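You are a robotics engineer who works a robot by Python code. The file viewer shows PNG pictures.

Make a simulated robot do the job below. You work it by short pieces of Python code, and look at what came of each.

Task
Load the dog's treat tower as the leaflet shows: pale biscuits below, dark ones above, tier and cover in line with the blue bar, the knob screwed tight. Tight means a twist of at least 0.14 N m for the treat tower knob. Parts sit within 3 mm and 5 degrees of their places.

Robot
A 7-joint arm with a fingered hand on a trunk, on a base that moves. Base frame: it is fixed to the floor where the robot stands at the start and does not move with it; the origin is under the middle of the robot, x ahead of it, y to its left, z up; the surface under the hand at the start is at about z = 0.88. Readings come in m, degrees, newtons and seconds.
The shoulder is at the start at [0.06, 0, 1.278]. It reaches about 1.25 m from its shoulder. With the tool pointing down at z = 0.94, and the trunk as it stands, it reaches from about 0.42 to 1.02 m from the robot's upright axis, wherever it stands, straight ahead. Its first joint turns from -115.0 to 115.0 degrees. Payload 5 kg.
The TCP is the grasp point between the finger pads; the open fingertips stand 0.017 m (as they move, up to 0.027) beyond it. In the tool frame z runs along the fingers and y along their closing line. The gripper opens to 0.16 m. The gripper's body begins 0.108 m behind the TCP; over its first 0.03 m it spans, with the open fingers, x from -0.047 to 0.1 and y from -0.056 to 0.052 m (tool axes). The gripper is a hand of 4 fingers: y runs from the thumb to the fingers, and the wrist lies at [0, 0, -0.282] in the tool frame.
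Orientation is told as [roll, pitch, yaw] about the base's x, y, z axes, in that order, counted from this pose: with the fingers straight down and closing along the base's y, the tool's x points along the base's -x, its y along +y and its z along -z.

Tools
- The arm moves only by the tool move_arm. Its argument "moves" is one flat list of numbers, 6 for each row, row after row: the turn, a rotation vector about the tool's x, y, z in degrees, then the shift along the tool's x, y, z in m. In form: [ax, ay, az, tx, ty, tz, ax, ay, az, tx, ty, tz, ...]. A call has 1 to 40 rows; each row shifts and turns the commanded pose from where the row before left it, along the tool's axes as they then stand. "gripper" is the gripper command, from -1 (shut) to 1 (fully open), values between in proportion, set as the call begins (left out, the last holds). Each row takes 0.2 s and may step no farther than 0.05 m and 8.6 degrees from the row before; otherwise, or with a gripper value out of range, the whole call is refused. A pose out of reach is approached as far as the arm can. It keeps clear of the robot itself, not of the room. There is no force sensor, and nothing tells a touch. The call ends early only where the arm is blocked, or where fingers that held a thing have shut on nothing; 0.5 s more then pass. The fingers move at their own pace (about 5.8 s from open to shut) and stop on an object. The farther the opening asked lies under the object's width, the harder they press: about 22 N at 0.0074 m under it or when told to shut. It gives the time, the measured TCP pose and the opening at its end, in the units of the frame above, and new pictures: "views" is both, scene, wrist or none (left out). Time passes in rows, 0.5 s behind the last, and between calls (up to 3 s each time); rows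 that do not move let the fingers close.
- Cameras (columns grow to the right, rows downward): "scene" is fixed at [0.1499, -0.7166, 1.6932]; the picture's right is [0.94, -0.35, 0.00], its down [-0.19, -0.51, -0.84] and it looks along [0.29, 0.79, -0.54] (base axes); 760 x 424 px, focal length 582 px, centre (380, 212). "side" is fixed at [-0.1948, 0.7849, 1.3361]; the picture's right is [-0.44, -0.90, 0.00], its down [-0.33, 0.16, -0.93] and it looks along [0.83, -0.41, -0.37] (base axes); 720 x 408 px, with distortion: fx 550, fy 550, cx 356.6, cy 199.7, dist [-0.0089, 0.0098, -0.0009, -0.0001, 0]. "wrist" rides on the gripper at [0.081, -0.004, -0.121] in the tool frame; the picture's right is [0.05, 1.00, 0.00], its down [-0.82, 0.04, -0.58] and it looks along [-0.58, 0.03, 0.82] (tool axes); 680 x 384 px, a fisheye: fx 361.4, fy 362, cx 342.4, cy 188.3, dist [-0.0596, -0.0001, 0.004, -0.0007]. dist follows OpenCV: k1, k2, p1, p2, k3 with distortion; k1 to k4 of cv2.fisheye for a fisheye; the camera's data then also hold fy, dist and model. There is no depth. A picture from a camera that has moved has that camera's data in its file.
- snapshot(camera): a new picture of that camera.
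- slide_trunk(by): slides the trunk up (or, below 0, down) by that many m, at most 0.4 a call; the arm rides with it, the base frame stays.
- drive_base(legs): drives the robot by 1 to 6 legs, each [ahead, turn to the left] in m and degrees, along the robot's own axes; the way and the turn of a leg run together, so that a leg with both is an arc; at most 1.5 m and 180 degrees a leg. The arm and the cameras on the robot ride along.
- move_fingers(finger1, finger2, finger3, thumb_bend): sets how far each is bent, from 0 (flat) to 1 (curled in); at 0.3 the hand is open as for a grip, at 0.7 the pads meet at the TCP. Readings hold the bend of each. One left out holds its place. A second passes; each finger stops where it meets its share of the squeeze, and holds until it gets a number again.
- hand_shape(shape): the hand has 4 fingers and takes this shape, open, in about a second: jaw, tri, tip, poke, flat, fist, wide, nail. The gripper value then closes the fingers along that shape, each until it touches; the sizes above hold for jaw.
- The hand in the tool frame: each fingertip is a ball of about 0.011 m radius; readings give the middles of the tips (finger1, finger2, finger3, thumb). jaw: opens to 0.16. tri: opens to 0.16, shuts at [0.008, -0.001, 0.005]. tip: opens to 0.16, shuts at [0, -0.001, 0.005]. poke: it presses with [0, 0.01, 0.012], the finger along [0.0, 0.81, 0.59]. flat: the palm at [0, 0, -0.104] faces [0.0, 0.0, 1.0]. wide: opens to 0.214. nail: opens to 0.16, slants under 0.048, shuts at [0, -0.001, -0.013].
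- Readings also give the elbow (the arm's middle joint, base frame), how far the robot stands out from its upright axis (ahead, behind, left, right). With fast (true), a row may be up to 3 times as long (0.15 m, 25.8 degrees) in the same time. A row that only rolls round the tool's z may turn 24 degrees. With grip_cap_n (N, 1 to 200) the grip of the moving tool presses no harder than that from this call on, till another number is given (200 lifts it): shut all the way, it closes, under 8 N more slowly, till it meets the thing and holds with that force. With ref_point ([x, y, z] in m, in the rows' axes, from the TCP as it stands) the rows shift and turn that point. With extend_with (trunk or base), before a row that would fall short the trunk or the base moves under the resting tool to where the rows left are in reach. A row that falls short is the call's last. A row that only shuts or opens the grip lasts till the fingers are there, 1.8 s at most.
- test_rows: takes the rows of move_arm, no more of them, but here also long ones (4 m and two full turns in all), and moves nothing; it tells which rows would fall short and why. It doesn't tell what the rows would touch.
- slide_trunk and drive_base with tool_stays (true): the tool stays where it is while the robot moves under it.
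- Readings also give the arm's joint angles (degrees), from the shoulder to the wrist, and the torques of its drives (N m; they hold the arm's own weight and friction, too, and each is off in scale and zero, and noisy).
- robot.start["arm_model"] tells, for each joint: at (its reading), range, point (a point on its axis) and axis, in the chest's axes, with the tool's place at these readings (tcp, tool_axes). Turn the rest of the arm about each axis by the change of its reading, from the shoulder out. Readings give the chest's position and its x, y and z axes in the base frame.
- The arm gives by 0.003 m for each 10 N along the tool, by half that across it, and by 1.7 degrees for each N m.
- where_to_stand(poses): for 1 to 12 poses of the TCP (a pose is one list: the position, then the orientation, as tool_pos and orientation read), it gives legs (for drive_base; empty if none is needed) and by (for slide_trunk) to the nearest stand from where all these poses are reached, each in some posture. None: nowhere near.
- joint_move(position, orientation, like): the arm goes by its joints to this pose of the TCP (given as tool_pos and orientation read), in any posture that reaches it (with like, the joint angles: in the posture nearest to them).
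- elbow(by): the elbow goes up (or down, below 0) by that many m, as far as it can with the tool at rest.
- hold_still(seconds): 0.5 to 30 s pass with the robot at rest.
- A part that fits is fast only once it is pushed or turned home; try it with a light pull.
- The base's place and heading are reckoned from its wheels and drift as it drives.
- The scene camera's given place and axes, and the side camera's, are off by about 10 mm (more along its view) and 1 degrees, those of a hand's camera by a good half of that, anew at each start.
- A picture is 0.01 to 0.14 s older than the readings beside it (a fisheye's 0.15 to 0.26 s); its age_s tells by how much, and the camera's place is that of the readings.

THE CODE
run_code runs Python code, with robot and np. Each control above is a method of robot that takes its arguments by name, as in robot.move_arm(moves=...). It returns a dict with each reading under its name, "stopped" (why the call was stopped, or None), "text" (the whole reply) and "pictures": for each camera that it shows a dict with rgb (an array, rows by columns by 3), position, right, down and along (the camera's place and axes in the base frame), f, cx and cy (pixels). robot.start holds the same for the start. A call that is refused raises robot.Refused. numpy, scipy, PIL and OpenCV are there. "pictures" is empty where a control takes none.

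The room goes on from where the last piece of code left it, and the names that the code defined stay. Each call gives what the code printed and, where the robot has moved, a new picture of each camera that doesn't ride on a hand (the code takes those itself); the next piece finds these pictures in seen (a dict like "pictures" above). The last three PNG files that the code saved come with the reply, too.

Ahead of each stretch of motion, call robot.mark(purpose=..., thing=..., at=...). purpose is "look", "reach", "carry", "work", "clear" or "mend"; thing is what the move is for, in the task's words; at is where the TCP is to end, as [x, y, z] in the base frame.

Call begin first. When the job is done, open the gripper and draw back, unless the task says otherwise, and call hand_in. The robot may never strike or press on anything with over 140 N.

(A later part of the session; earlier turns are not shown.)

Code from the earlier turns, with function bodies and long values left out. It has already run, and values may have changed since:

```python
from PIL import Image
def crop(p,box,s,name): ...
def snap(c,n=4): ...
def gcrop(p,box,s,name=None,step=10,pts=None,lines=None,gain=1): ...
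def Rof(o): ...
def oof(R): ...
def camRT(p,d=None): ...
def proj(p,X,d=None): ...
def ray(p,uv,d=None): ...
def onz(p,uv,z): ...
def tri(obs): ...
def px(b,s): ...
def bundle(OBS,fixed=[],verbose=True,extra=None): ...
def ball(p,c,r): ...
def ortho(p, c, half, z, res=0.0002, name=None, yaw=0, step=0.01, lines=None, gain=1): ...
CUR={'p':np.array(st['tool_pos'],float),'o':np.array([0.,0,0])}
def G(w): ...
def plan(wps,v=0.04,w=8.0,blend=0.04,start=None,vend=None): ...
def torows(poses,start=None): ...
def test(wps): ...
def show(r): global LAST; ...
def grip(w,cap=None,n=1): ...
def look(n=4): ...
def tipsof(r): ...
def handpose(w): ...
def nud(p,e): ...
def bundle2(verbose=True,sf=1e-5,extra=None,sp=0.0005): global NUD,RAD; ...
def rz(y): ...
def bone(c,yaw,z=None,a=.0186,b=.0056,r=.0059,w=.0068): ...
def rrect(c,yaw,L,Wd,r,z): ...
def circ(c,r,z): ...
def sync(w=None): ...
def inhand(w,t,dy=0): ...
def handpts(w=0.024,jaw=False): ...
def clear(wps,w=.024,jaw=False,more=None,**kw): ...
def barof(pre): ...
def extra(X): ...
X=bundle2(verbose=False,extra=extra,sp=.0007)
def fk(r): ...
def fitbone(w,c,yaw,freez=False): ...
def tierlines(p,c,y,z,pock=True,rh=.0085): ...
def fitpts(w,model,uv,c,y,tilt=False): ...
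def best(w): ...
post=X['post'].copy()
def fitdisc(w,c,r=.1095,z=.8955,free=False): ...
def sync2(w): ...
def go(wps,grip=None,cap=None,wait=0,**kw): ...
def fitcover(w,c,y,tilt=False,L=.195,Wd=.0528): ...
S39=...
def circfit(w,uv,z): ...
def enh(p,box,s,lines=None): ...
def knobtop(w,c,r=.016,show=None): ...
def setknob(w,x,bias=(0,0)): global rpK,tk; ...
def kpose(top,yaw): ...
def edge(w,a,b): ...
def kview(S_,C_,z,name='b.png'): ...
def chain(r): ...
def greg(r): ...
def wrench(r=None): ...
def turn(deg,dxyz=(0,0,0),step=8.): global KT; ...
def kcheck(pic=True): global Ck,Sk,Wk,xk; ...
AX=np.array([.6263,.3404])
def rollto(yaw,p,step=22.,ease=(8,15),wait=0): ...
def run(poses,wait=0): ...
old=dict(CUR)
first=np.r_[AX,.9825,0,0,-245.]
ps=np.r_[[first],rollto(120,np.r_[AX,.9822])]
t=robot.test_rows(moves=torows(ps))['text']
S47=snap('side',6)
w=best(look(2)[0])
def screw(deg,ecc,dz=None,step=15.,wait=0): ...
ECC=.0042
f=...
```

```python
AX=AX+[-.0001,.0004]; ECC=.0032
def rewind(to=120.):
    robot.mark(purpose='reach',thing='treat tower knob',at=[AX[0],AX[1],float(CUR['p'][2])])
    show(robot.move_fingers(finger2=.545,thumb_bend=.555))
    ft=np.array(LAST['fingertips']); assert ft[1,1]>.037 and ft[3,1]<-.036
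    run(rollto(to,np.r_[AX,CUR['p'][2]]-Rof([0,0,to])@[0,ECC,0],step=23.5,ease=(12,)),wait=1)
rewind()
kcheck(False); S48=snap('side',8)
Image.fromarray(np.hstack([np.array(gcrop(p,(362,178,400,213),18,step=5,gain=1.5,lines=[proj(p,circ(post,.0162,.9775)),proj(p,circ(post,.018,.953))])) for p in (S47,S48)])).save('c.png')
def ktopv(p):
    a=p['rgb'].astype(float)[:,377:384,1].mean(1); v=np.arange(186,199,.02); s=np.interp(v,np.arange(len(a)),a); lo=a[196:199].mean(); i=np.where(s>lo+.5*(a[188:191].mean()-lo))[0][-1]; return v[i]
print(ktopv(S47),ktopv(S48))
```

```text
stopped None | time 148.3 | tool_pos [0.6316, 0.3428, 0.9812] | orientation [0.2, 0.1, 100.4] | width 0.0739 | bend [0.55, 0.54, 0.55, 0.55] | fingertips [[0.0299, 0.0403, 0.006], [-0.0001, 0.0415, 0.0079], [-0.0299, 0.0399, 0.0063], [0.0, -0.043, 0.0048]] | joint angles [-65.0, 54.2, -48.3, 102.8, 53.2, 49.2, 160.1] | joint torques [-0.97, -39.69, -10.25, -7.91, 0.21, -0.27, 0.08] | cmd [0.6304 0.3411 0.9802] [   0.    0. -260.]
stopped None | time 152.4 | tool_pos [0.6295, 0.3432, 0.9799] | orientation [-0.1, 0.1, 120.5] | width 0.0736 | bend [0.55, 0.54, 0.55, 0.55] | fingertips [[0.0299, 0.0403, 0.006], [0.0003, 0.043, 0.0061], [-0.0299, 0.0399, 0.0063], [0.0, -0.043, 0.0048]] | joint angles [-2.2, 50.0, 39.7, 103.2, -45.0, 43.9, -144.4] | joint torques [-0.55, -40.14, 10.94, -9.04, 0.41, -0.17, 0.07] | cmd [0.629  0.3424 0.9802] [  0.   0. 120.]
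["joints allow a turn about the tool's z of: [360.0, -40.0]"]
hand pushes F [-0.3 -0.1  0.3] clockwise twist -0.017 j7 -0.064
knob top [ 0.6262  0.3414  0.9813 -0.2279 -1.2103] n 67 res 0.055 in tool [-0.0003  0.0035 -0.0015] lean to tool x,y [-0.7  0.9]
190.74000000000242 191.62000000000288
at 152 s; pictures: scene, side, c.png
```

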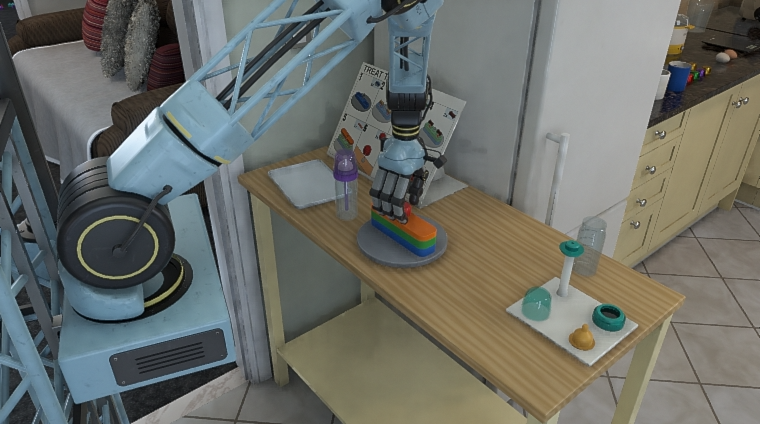

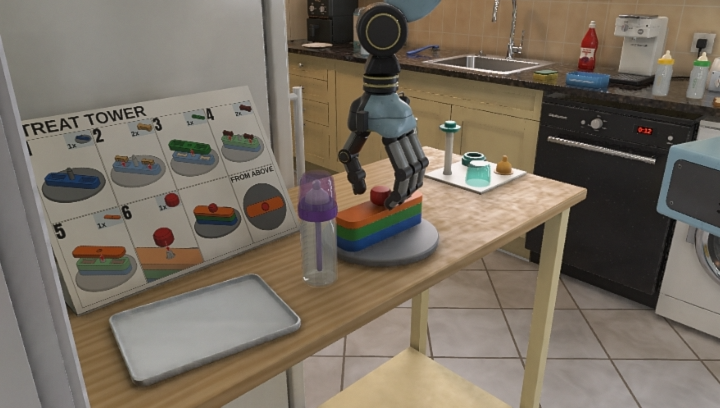

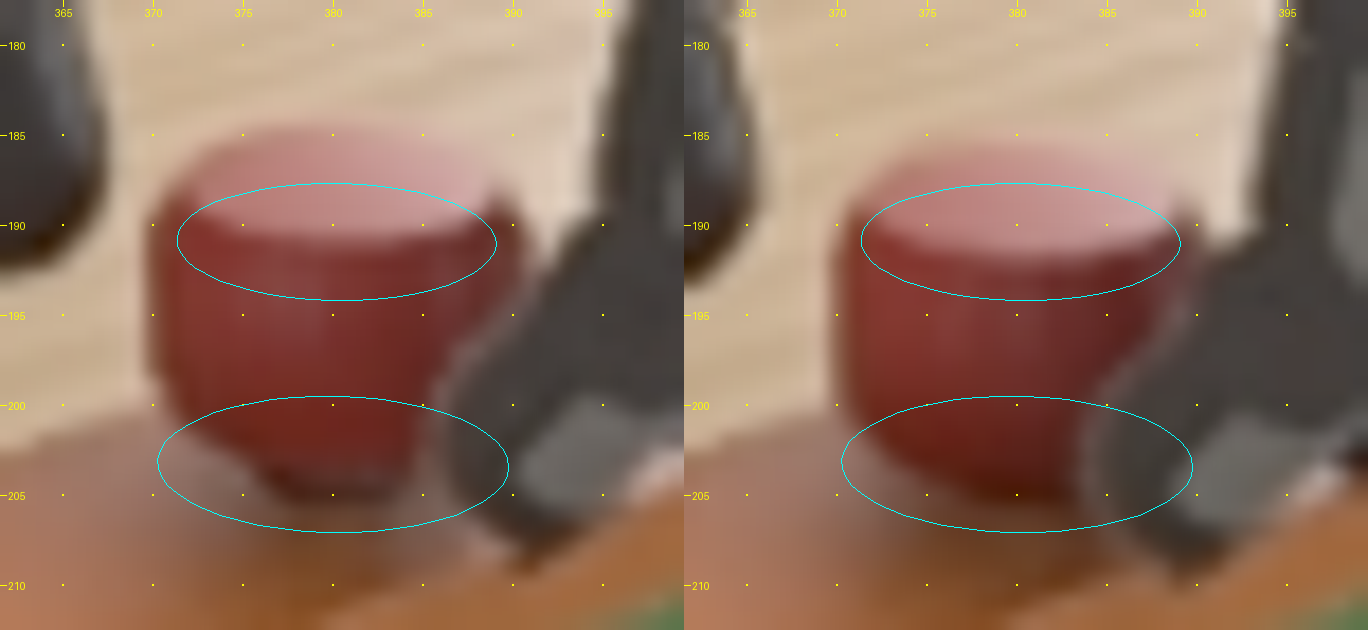

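```python
def pinch(a=.65,b=.635):
    robot.mark(purpose='work',thing='treat tower knob',at=[AX[0],AX[1],float(CUR['p'][2]-.0018)])
    show(robot.move_fingers(finger2=a,thumb_bend=b)); return wrench()
ok=lambda f: np.hypot(*f[:2])<5 and abs(f[2])<5 and -f[3]<.14
f=pinch()
if ok(f):
    f=screw(200,ECC,dz=-.001)
    if ok(f): f=screw(180,ECC,dz=-.0009,wait=1)
kcheck()
```

```text
stopped None | time 153.7 | tool_pos [0.6298, 0.3432, 0.9803] | orientation [-0.1, 0.0, 120.3] | width 0.0594 | bend [0.55, 0.59, 0.55, 0.63] | fingertips [[0.0299, 0.0403, 0.006], [0.0006, 0.0307, 0.0078], [-0.0299, 0.0399, 0.0063], [-0.0002, -0.0269, 0.005]] | joint angles [-2.2, 50.0, 39.7, 103.2, -44.9, 43.9, -144.2] | joint torques [-1.03, -38.58, 11.15, -8.86, 0.29, 0.1, 0.11] | cmd [0.629  0.3424 0.9802] [  0.   0. 120.]
hand pushes F [-0.5 -0.3 -0.9] clockwise twist -0.027 j7 -0.025
stopped None | time 157.2 | tool_pos [0.624, 0.3411, 0.9793] | orientation [-0.2, -0.2, -80.1] | width 0.0583 | bend [0.55, 0.59, 0.55, 0.63] | fingertips [[0.0299, 0.0403, 0.006], [0.0006, 0.0326, 0.0074], [-0.0299, 0.0399, 0.0063], [0.0004, -0.0258, 0.0037]] | joint angles [-37.4, 42.3, -8.2, 104.0, 9.7, 34.5, 13.4] | joint torques [-0.05, -41.59, 1.19, -11.3, 0.63, -0.68, 0.11] | cmd [0.623  0.3402 0.9792] [  0.   0. -80.]
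["joints allow a turn about the tool's z of: [200.0, -240.0]"]
hand pushes F [0.5 1.6 0.9] clockwise twist 0.026 j7 -0.024
stopped None | time 160.3 | tool_pos [0.631, 0.342, 0.9785] | orientation [0.2, 0.2, 99.9] | width 0.0586 | bend [0.55, 0.59, 0.55, 0.63] | fingertips [[0.0299, 0.0403, 0.006], [0.0006, 0.0326, 0.0074], [-0.0299, 0.0399, 0.0063], [0.0004, -0.0258, 0.0037]] | joint angles [-65.3, 54.6, -48.6, 102.9, 53.8, 49.2, 160.2] | joint torques [-1.42, -39.42, -8.93, -6.64, -0.03, 0.96, 0.18] | cmd [0.6294 0.3414 0.9783] [   0.    0. -260.]
["joints allow a turn about the tool's z of: [20.0, -360.0]"]
hand pushes F [-4.3 -0.5  0.5] clockwise twist 0.049 j7 0.045
knob top [ 0.6268  0.3413  0.9803 -1.0411 -0.5456] n 69 res 0.065 in tool [-0.0004  0.0045 -0.0024] lean to tool x,y [-0.9  0.6]
at 160 s; pictures: scene, side, b.png, a.png
```

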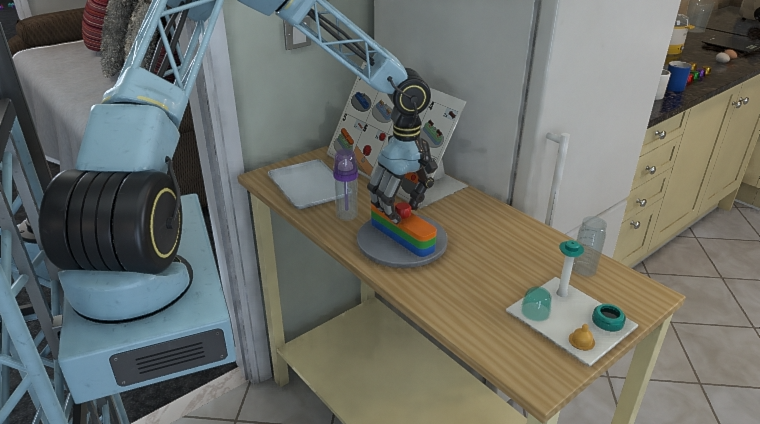

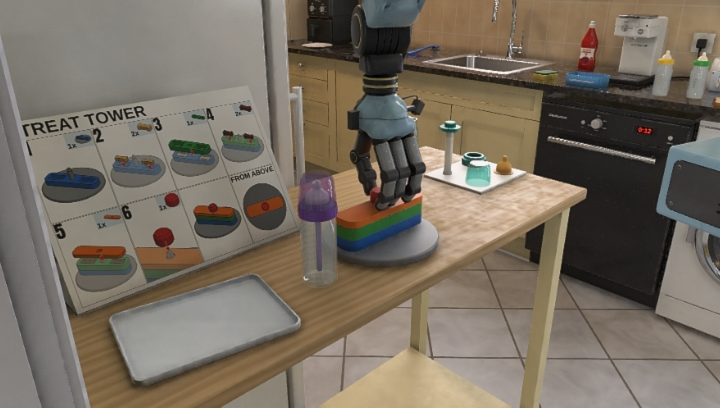

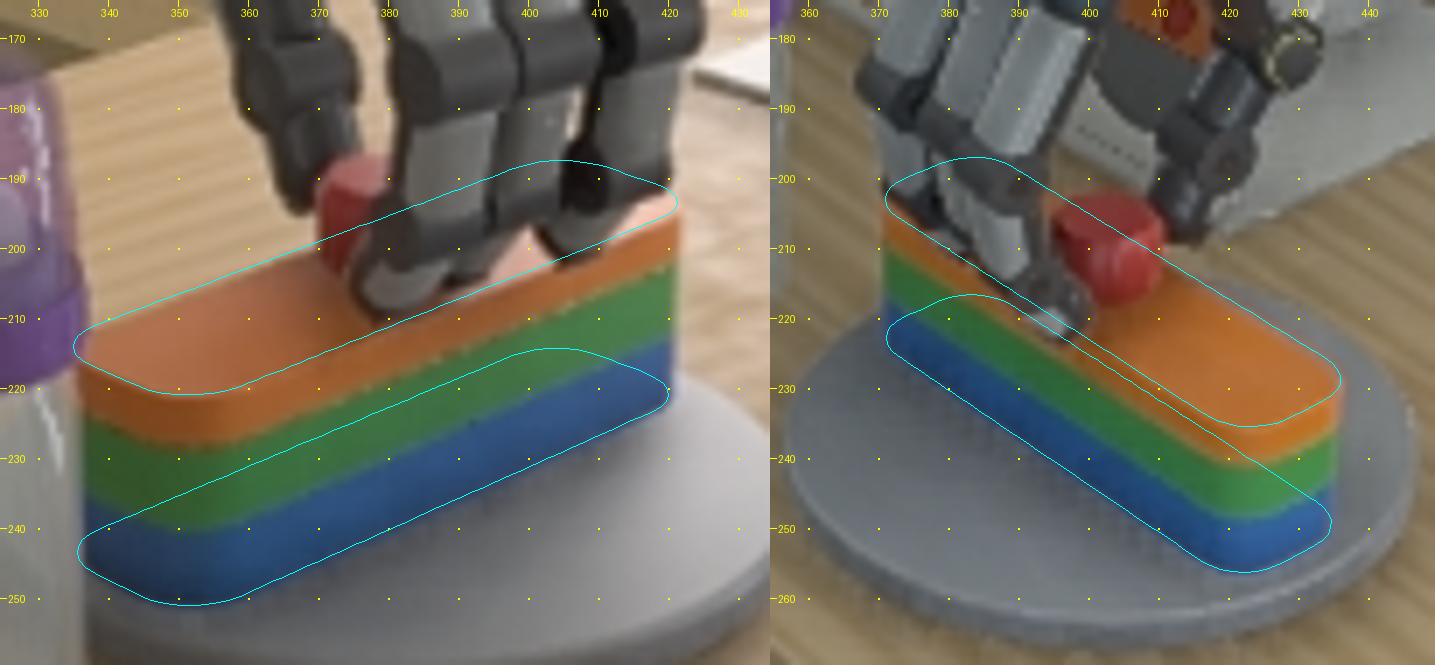

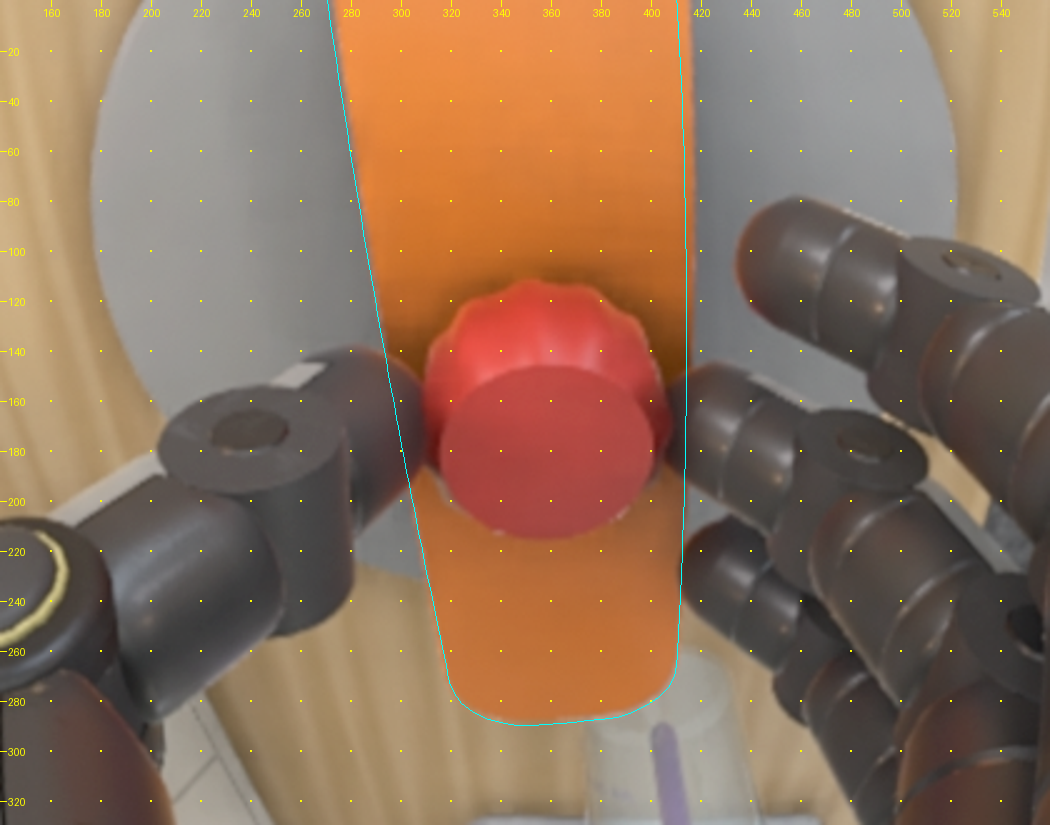

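```python
ECC=.0037
def rewind(to=120.,dz=0):
    robot.mark(purpose='reach',thing='treat tower knob',at=[AX[0],AX[1],float(CUR['p'][2])])
    show(robot.move_fingers(finger2=.545,thumb_bend=.555))
    ft=np.array(LAST['fingertips']); assert ft[1,1]>.037 and ft[3,1]<-.036
    run(rollto(to,np.r_[AX,CUR['p'][2]+dz]-Rof([0,0,to])@[0,ECC,0],step=23.5,ease=(12,)),wait=1)
rewind(dz=.0006)
kcheck(False); S49=snap('side',8); print(ktopv(S49))
Image.fromarray(np.hstack([np.array(gcrop(p,(362,178,400,213),18,step=5,gain=1.5,lines=[proj(p,circ(post,.0162,.9775)),proj(p,circ(post,.018,.953))])) for p in (S48,S49)])).save('c.png')
gcrop(S39,(520,170,555,200),24,'b.png',step=5,gain=1.3,lines=[proj(S39,circ(X['knob'],.0162,X['knob'][2])),proj(S39,circ(X['knob'],.0175,X['knob'][2]-.024))])
```

```text
stopped None | time 161.3 | tool_pos [0.6308, 0.3423, 0.9785] | orientation [0.2, 0.0, 100.3] | width 0.0734 | bend [0.55, 0.54, 0.55, 0.55] | fingertips [[0.0299, 0.0403, 0.006], [-0.0003, 0.0418, 0.0069], [-0.0299, 0.0399, 0.0063], [-0.0007, -0.0421, 0.0045]] | joint angles [-65.3, 54.5, -48.5, 103.1, 53.8, 49.1, 159.8] | joint torques [-0.56, -39.63, -9.94, -8.29, 0.16, -0.1, 0.12] | cmd [0.6294 0.3414 0.9783] [   0.    0. -260.]
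stopped None | time 165.6 | tool_pos [0.6303, 0.3438, 0.9788] | orientation [0.1, 0.1, 120.4] | width 0.0734 | bend [0.55, 0.54, 0.55, 0.55] | fingertips [[0.0299, 0.0403, 0.006], [-0.0002, 0.042, 0.0056], [-0.0299, 0.0399, 0.0063], [-0.0003, -0.0432, 0.0039]] | joint angles [-2.8, 50.0, 39.0, 103.0, -44.5, 43.7, -144.7] | joint torques [-0.62, -39.35, 11.16, -9.58, 0.3, -0.04, 0.14] | cmd [0.6294 0.3426 0.9789] [  0.   0. 120.]
["joints allow a turn about the tool's z of: [360.0, -40.0]"]
hand pushes F [ 0.  -0.1  0.1] clockwise twist 0.023 j7 0.006
knob top [ 0.6264  0.342   0.9802 -0.8734 -0.1212] n 68 res 0.073 in tool [-0.0001  0.0038 -0.0026] lean to tool x,y [-0.7 -0.2]
192.50000000000333
at 166 s; pictures: scene, side, c.png, b.png
```

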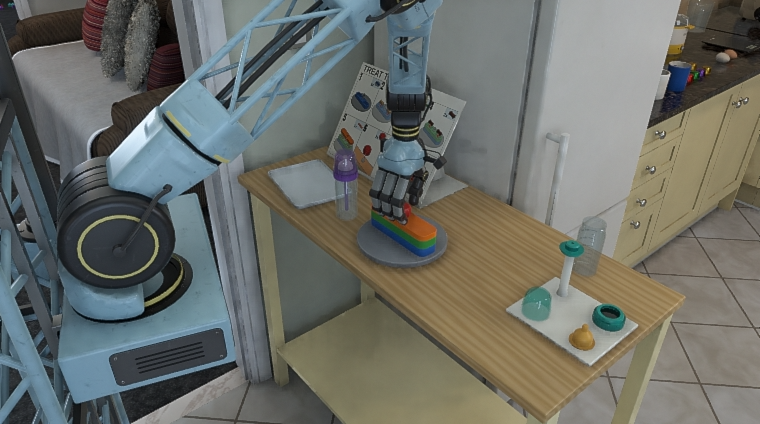

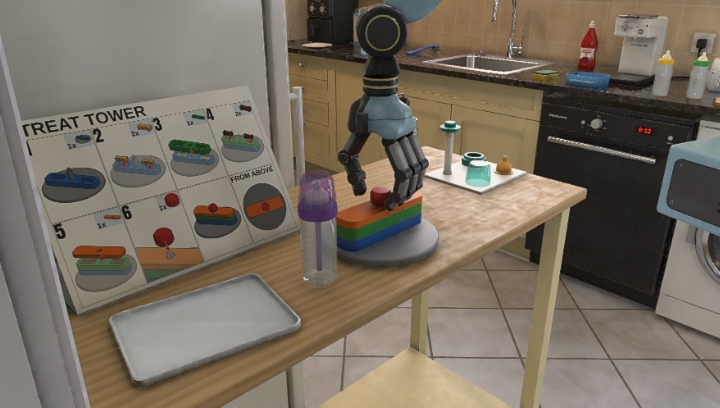

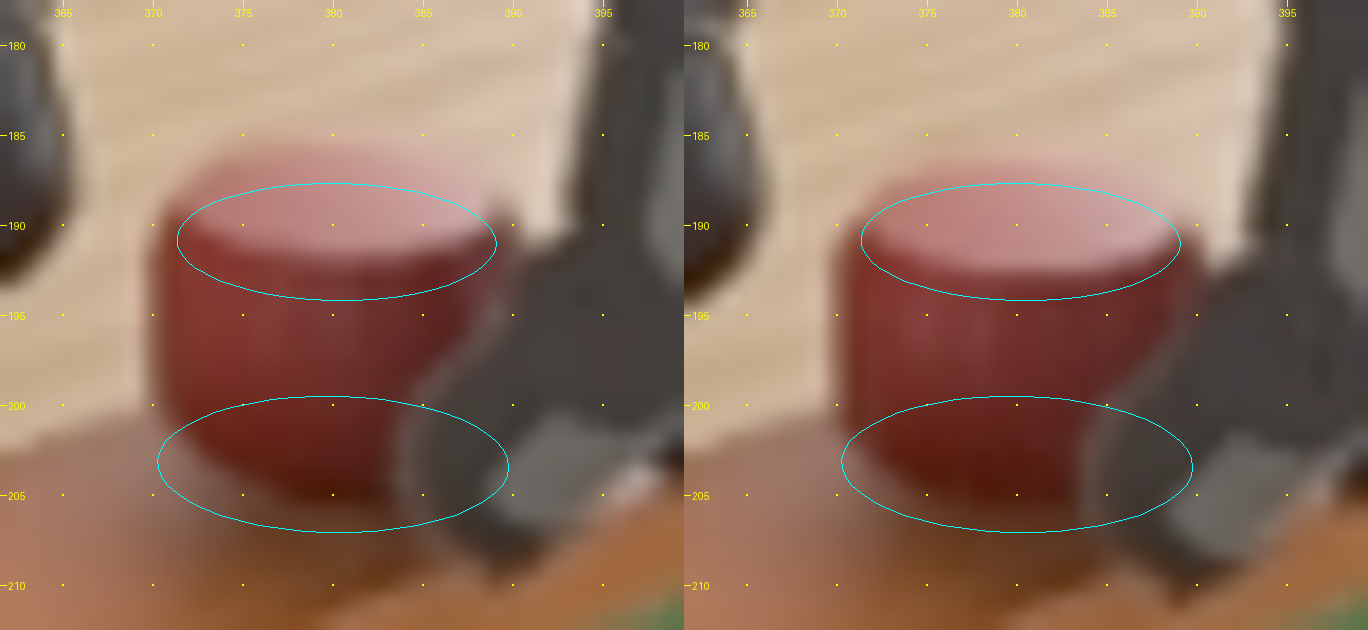

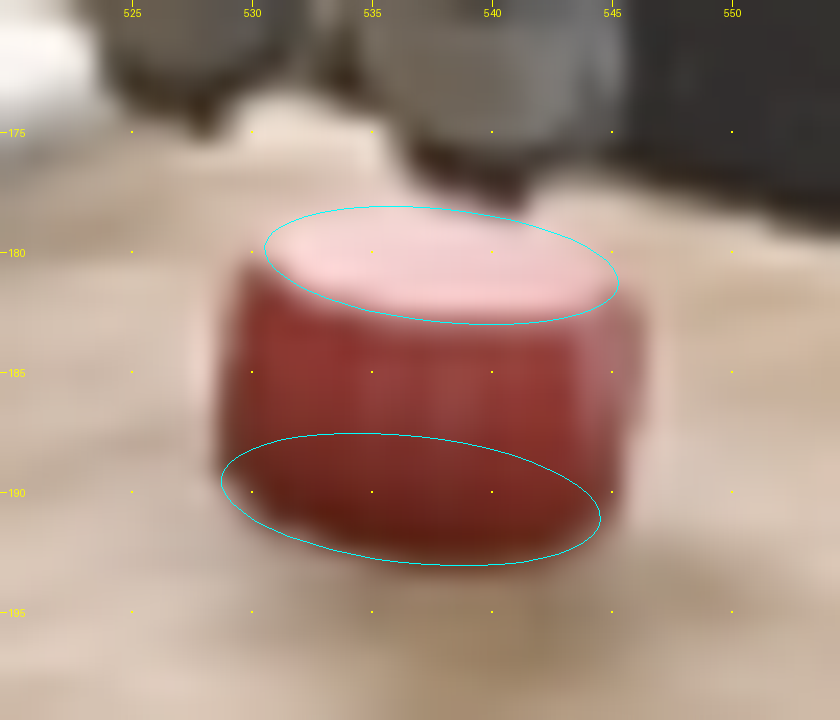

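```python
ok=lambda f: np.hypot(*f[:2])<5.5 and abs(f[2])<5 and -f[3]<.13
f=pinch(); Wp=snap('wrist',2)
for d,wt in ((150,0),(120,0),(110,1)):
    if not ok(f): break
    f=screw(d,ECC,dz=-.0016*d/360,wait=wt)
kcheck()
Image.fromarray(np.hstack([np.array(gcrop(p,(290,95,425,225),5,gain=1.3)) for p in (Wp,Wk)])).save('c.png')
```

```text
stopped None | time 166.8 | tool_pos [0.6306, 0.3437, 0.9791] | orientation [0.1, 0.1, 120.2] | width 0.0596 | bend [0.55, 0.59, 0.55, 0.63] | fingertips [[0.0299, 0.0403, 0.006], [0.0003, 0.0315, 0.0073], [-0.0299, 0.0399, 0.0063], [-0.0001, -0.0282, 0.0053]] | joint angles [-2.8, 50.0, 39.0, 103.0, -44.4, 43.7, -144.6] | joint torques [-0.95, -38.99, 11.31, -8.74, 0.38, 0.06, 0.13] | cmd [0.6294 0.3426 0.9789] [  0.   0. 120.]
hand pushes F [-0.8 -0.2 -0.4] clockwise twist -0.003 j7 -0.005
stopped None | time 169.5 | tool_pos [0.6251, 0.3374, 0.9785] | orientation [0.2, 0.2, -29.9] | width 0.0574 | bend [0.55, 0.59, 0.55, 0.63] | fingertips [[0.0299, 0.0403, 0.006], [-0.0007, 0.0331, 0.0081], [-0.0299, 0.0399, 0.0063], [-0.0006, -0.0245, 0.0045]] | joint angles [-27.1, 42.2, 4.8, 104.4, -5.4, 33.5, -25.1] | joint torques [-2.84, -39.47, 4.19, -10.11, 0.61, -0.17, 0.08] | cmd [0.6244 0.3376 0.9782] [  0.   0. -30.]
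["joints allow a turn about the tool's z of: [250.0, -190.0]"]
hand pushes F [-1.5  1.7 -0.5] clockwise twist -0.061 j7 -0.055
stopped None | time 171.7 | tool_pos [0.6257, 0.3462, 0.977] | orientation [0.2, 0.0, -149.9] | width 0.0569 | bend [0.55, 0.59, 0.55, 0.63] | fingertips [[0.0299, 0.0403, 0.006], [-0.0007, 0.0331, 0.0081], [-0.0299, 0.0399, 0.0063], [-0.0006, -0.0245, 0.0045]] | joint angles [-50.0, 45.2, -24.8, 103.6, 29.2, 37.6, 68.0] | joint torques [0.85, -38.09, -5.18, -8.26, -0.25, 0.35, 0.06] | cmd [0.6244 0.344  0.9777] [   0.    0. -150.]
["joints allow a turn about the tool's z of: [130.0, -310.0]"]
hand pushes F [-1.7 -3.2 -0.7] clockwise twist -0.05 j7 -0.074
stopped None | time 174.2 | tool_pos [0.6303, 0.343, 0.9761] | orientation [0.3, -0.1, 100.0] | width 0.0596 | bend [0.55, 0.6, 0.55, 0.62] | fingertips [[0.0299, 0.0403, 0.006], [-0.0007, 0.0299, 0.0083], [-0.0299, 0.0399, 0.0063], [-0.0007, -0.0278, 0.004]] | joint angles [-65.1, 54.7, -48.3, 102.9, 54.0, 49.1, 159.9] | joint torques [-2.09, -40.84, -9.72, -10.06, 0.78, -0.12, 0.13] | cmd [0.6298 0.3414 0.9772] [   0.    0. -260.]
["joints allow a turn about the tool's z of: [20.0, -360.0]"]
hand pushes F [0.2 2.7 0.9] clockwise twist -0.003 j7 -0.005
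knob top [ 0.6269  0.342   0.9785 -0.4866 -0.4055] n 70 res 0.064 in tool [-0.0002  0.0033 -0.0031] lean to tool x,y [-0.6  0.6]
at 174 s; pictures: scene, side, b.png, a.png, c.png
```

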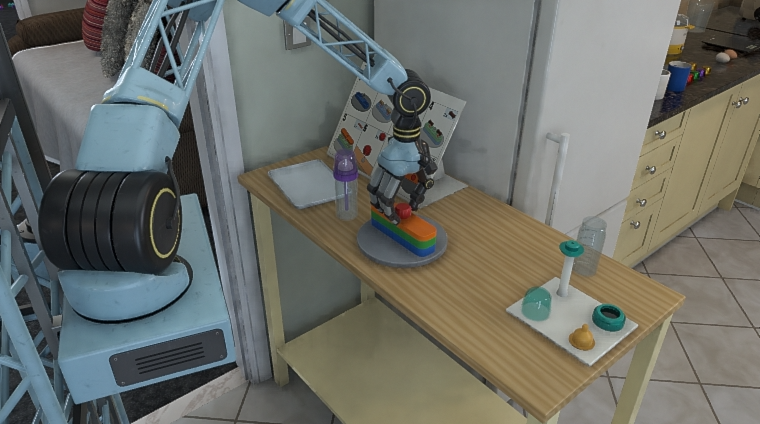

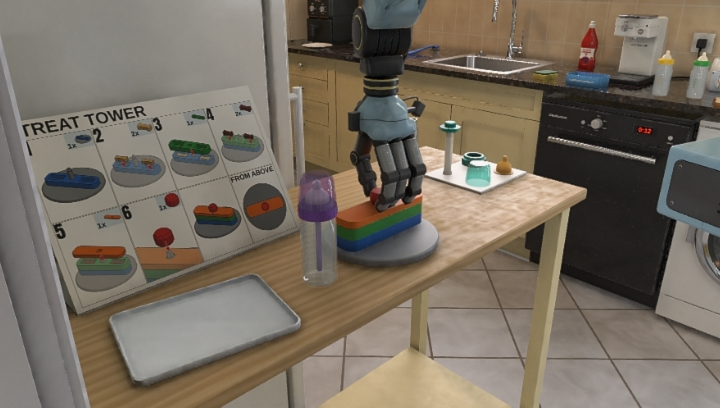

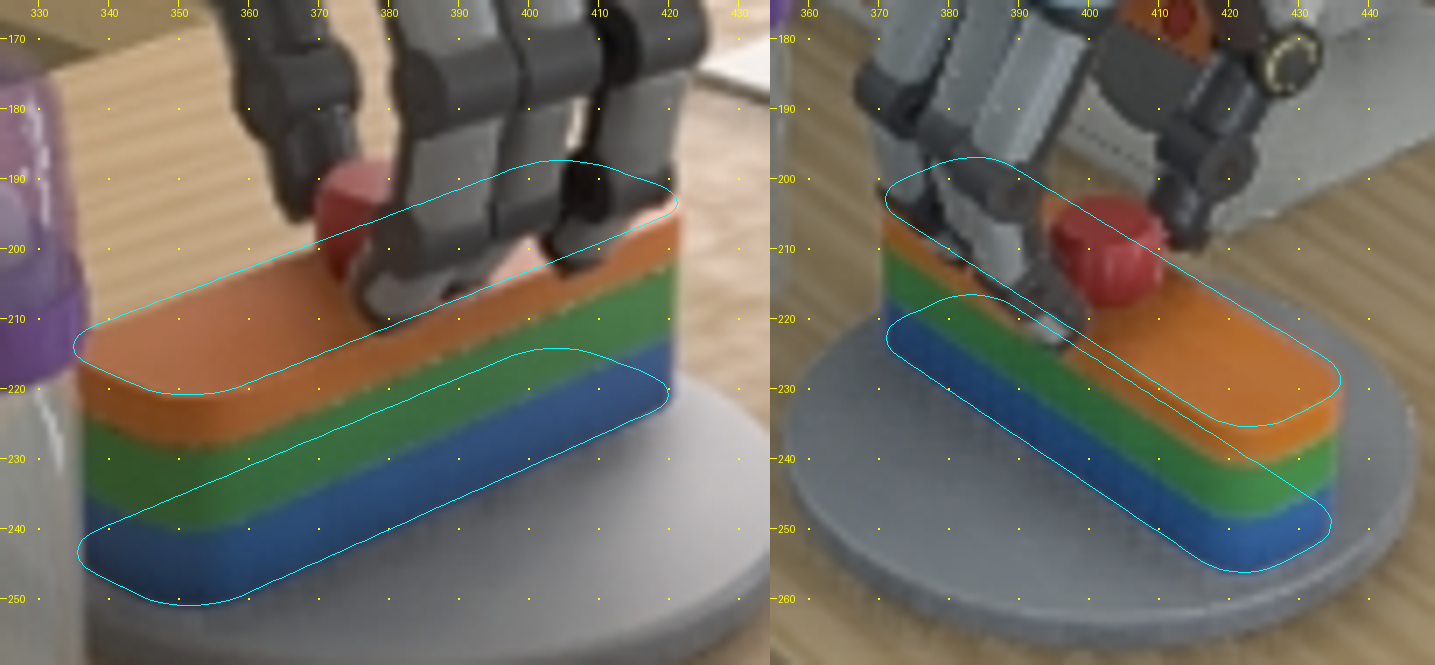

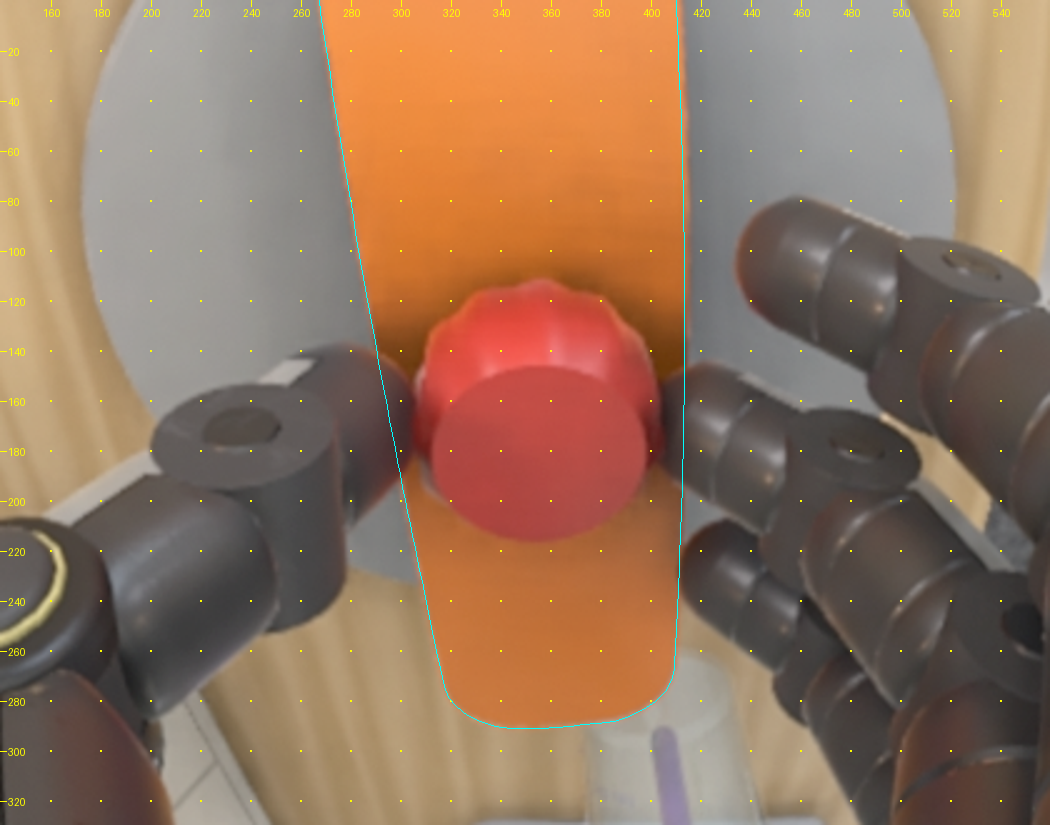

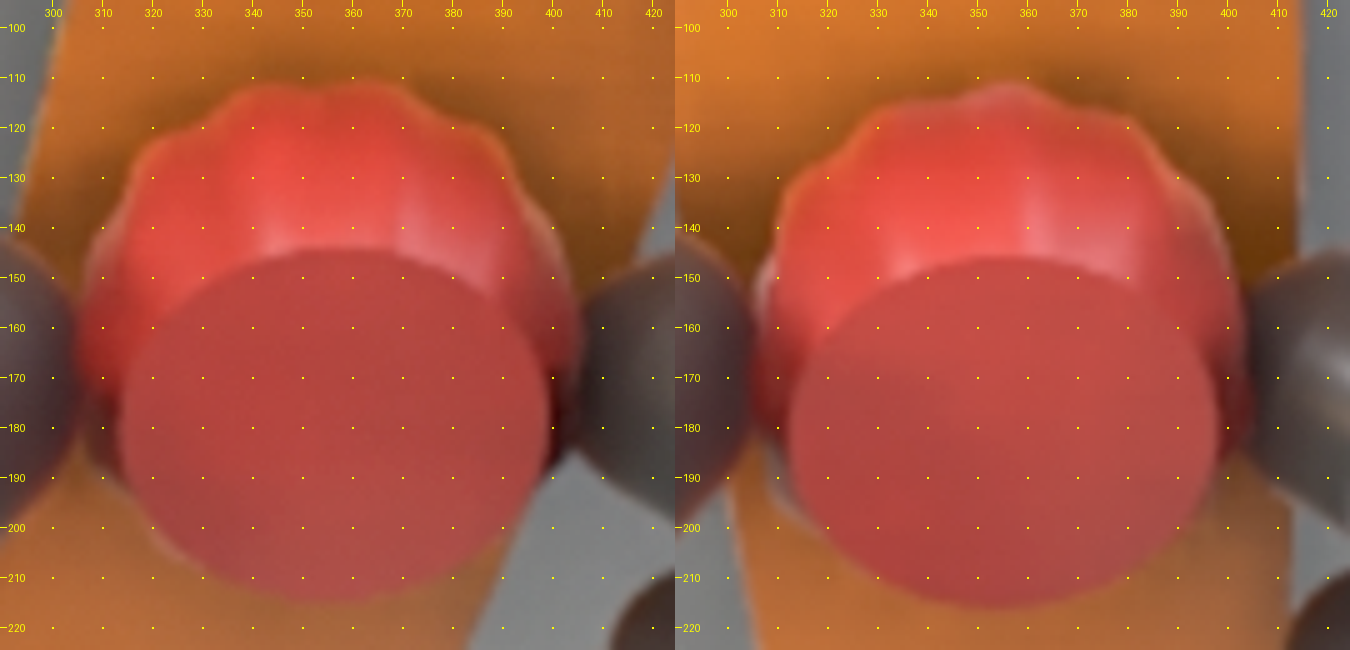

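```python
rewind(dz=.0013)
kcheck(False); S50=snap('side',8); print(ktopv(S50))
Image.fromarray(np.hstack([np.array(gcrop(p,(362,178,400,213),18,step=5,gain=1.5,lines=[proj(p,circ(post,.0162,.9775)),proj(p,circ(post,.018,.953))])) for p in (S49,S50)])).save('c.png')
```

```text
stopped None | time 175.1 | tool_pos [0.6296, 0.3427, 0.9769] | orientation [0.2, 0.0, 100.3] | width 0.0734 | bend [0.55, 0.54, 0.55, 0.55] | fingertips [[0.0299, 0.0403, 0.006], [-0.0001, 0.0415, 0.007], [-0.0299, 0.0399, 0.0063], [0.0005, -0.0425, 0.0044]] | joint angles [-65.1, 54.6, -48.2, 102.9, 54.0, 49.0, 159.8] | joint torques [-0.81, -39.74, -10.42, -8.37, 0.27, -0.15, 0.03] | cmd [0.6298 0.3414 0.9772] [   0.    0. -260.]
stopped None | time 179.3 | tool_pos [0.6275, 0.3441, 0.9775] | orientation [0.0, 0.0, 120.3] | width 0.0737 | bend [0.55, 0.54, 0.55, 0.55] | fingertips [[0.0299, 0.0403, 0.006], [-0.0001, 0.0415, 0.007], [-0.0299, 0.0399, 0.0063], [-0.0001, -0.0432, 0.004]] | joint angles [-3.0, 49.6, 38.4, 103.4, -43.9, 43.0, -144.9] | joint torques [-0.59, -40.35, 10.65, -9.09, 0.29, -0.15, 0.15] | cmd [0.6294 0.3426 0.9785] [  0.   0. 120.]
["joints allow a turn about the tool's z of: [360.0, -40.0]"]
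hand pushes F [ 0.1 -0.2  0.5] clockwise twist 0.031 j7 0.016
knob top [ 0.6247  0.3424  0.9786 -0.4831  0.3161] n 65 res 0.066 in tool [-0.0007  0.0028 -0.0014] lean to tool x,y [-0.2 -0.5]
193.34000000000376
at 179 s; pictures: scene, side, c.png
```

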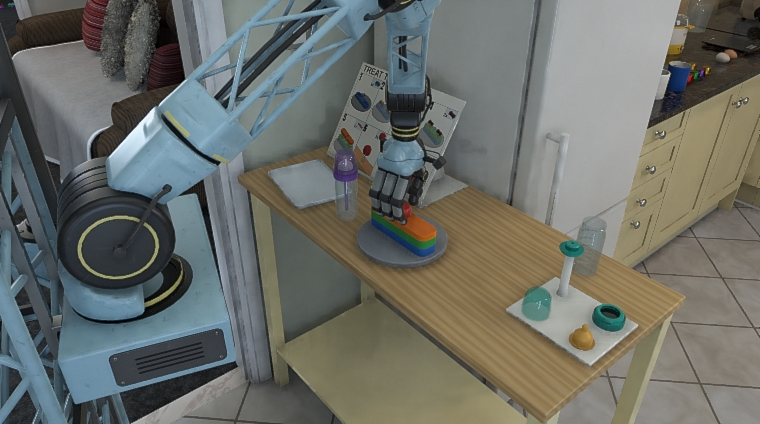

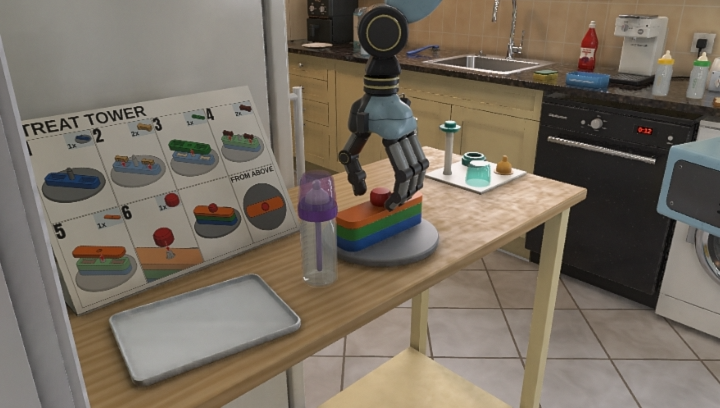

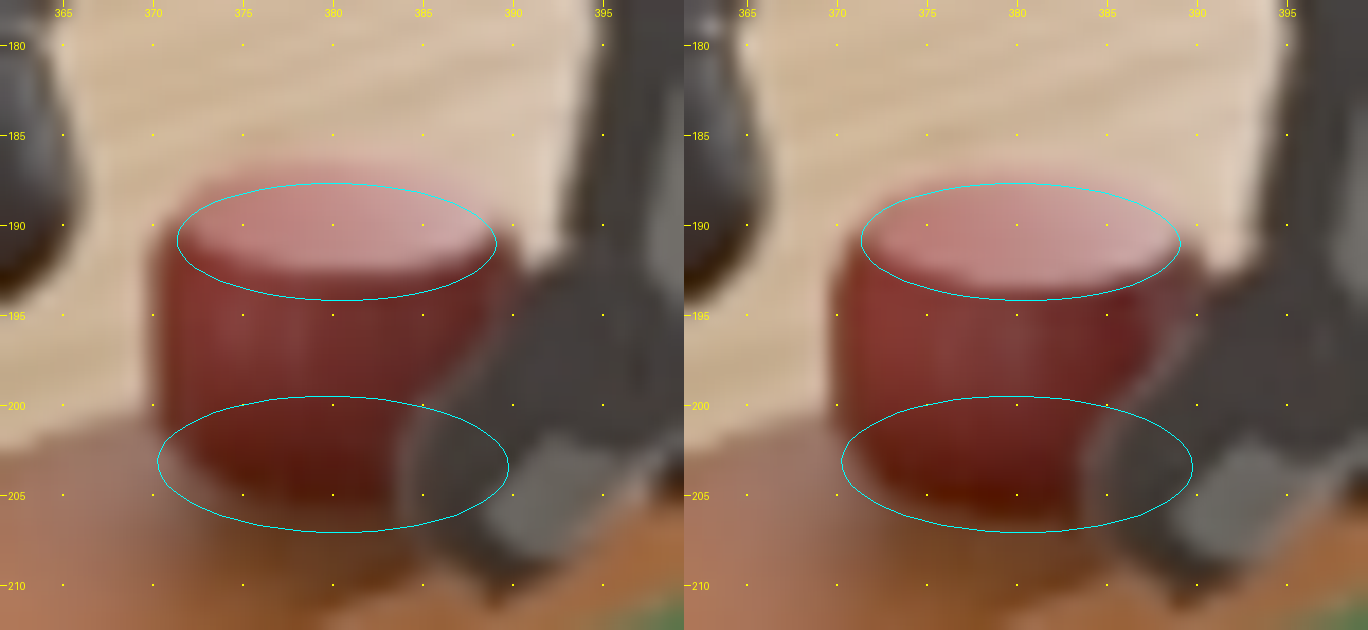

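```python
def stackpos():
    p=snap('scene',3); a=p['rgb'].astype(float); s=a.sum(2)+1; out=[]
    for m,(v0,v1) in [(np.clip(((a[...,0]-a[...,1])/s-.05)/.15,0,1),(229,236)),(np.clip(((a[...,1]-(a[...,0]+a[...,2])/2)/s-.05)/.12,0,1),(243,247)),(np.clip(((a[...,2]-a[...,0])/s-.1)/.2,0,1),(250,254))]:
        M=m[v0:v1,400:442]; out.append((M.sum(0)@np.arange(400,442))/M.sum())
    return np.array(out)
ref=stackpos(); print(ref,stackpos()-ref)
f=pinch(); Wp=snap('wrist',2)
for i in range(9):
    f=screw(42,ECC,dz=-.0016*42/360,step=14)
    d=stackpos()-ref; print('stack shift px',d.round(2),'yaw lag',round((LAST['orientation'][2]-CUR['o'][2]+180)%360-180,2))
    if not ok(f) or -f[3]>.11 or np.abs(d).max()>.45: break
kcheck()
Image.fromarray(np.hstack([np.array(gcrop(p,(290,95,425,225),5,gain=1.3)) for p in (Wp,Wk)])).save('c.png')
```

```text
[420.93451788 422.53787895 421.91903007] [ 0.00540556 -0.01563767 -0.00453151]
stopped None | time 180.6 | tool_pos [0.6292, 0.3433, 0.9794] | orientation [-0.2, -0.1, 120.0] | width 0.0595 | bend [0.55, 0.59, 0.55, 0.63] | fingertips [[0.0299, 0.0403, 0.006], [-0.0002, 0.0307, 0.0084], [-0.0299, 0.0399, 0.0063], [0.0002, -0.0282, 0.0051]] | joint angles [-3.0, 49.6, 38.4, 103.3, -43.8, 43.0, -144.8] | joint torques [-0.71, -38.29, 10.62, -8.54, 0.46, 0.31, 0.1] | cmd [0.6294 0.3426 0.9785] [  0.   0. 120.]
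hand pushes F [-1.3 -0.8 -0.8] clockwise twist -0.011 j7 -0.034
stopped None | time 181.7 | tool_pos [0.6309, 0.3431, 0.9776] | orientation [0.3, -0.1, 78.5] | width 0.0581 | bend [0.55, 0.59, 0.55, 0.62] | fingertips [[0.0299, 0.0403, 0.006], [0.0001, 0.0312, 0.0081], [-0.0299, 0.0399, 0.0063], [0.0007, -0.0264, 0.0035]] | joint angles [-9.0, 46.8, 29.6, 102.9, -33.9, 39.6, -110.8] | joint torques [1.8, -38.29, 6.12, -6.5, 0.45, 1.92, 0.3] | cmd [0.6298 0.34   0.9783] [ 0.  0. 78.]
["joints allow a turn about the tool's z of: [360.0, -80.0]"]
hand pushes F [-3.7 -6.1  0.2] clockwise twist 0.179 j7 0.165
stack shift px [-0.09 -0.06 -0.02] yaw lag 0.5
knob top [ 0.6265  0.3429  0.9794 -0.6053 -0.0061] n 70 res 0.074 in tool [ 0.0008  0.004  -0.0025] lean to tool x,y [-0.6  0.5]
at 182 s; pictures: scene, side, b.png, a.png, c.png
```

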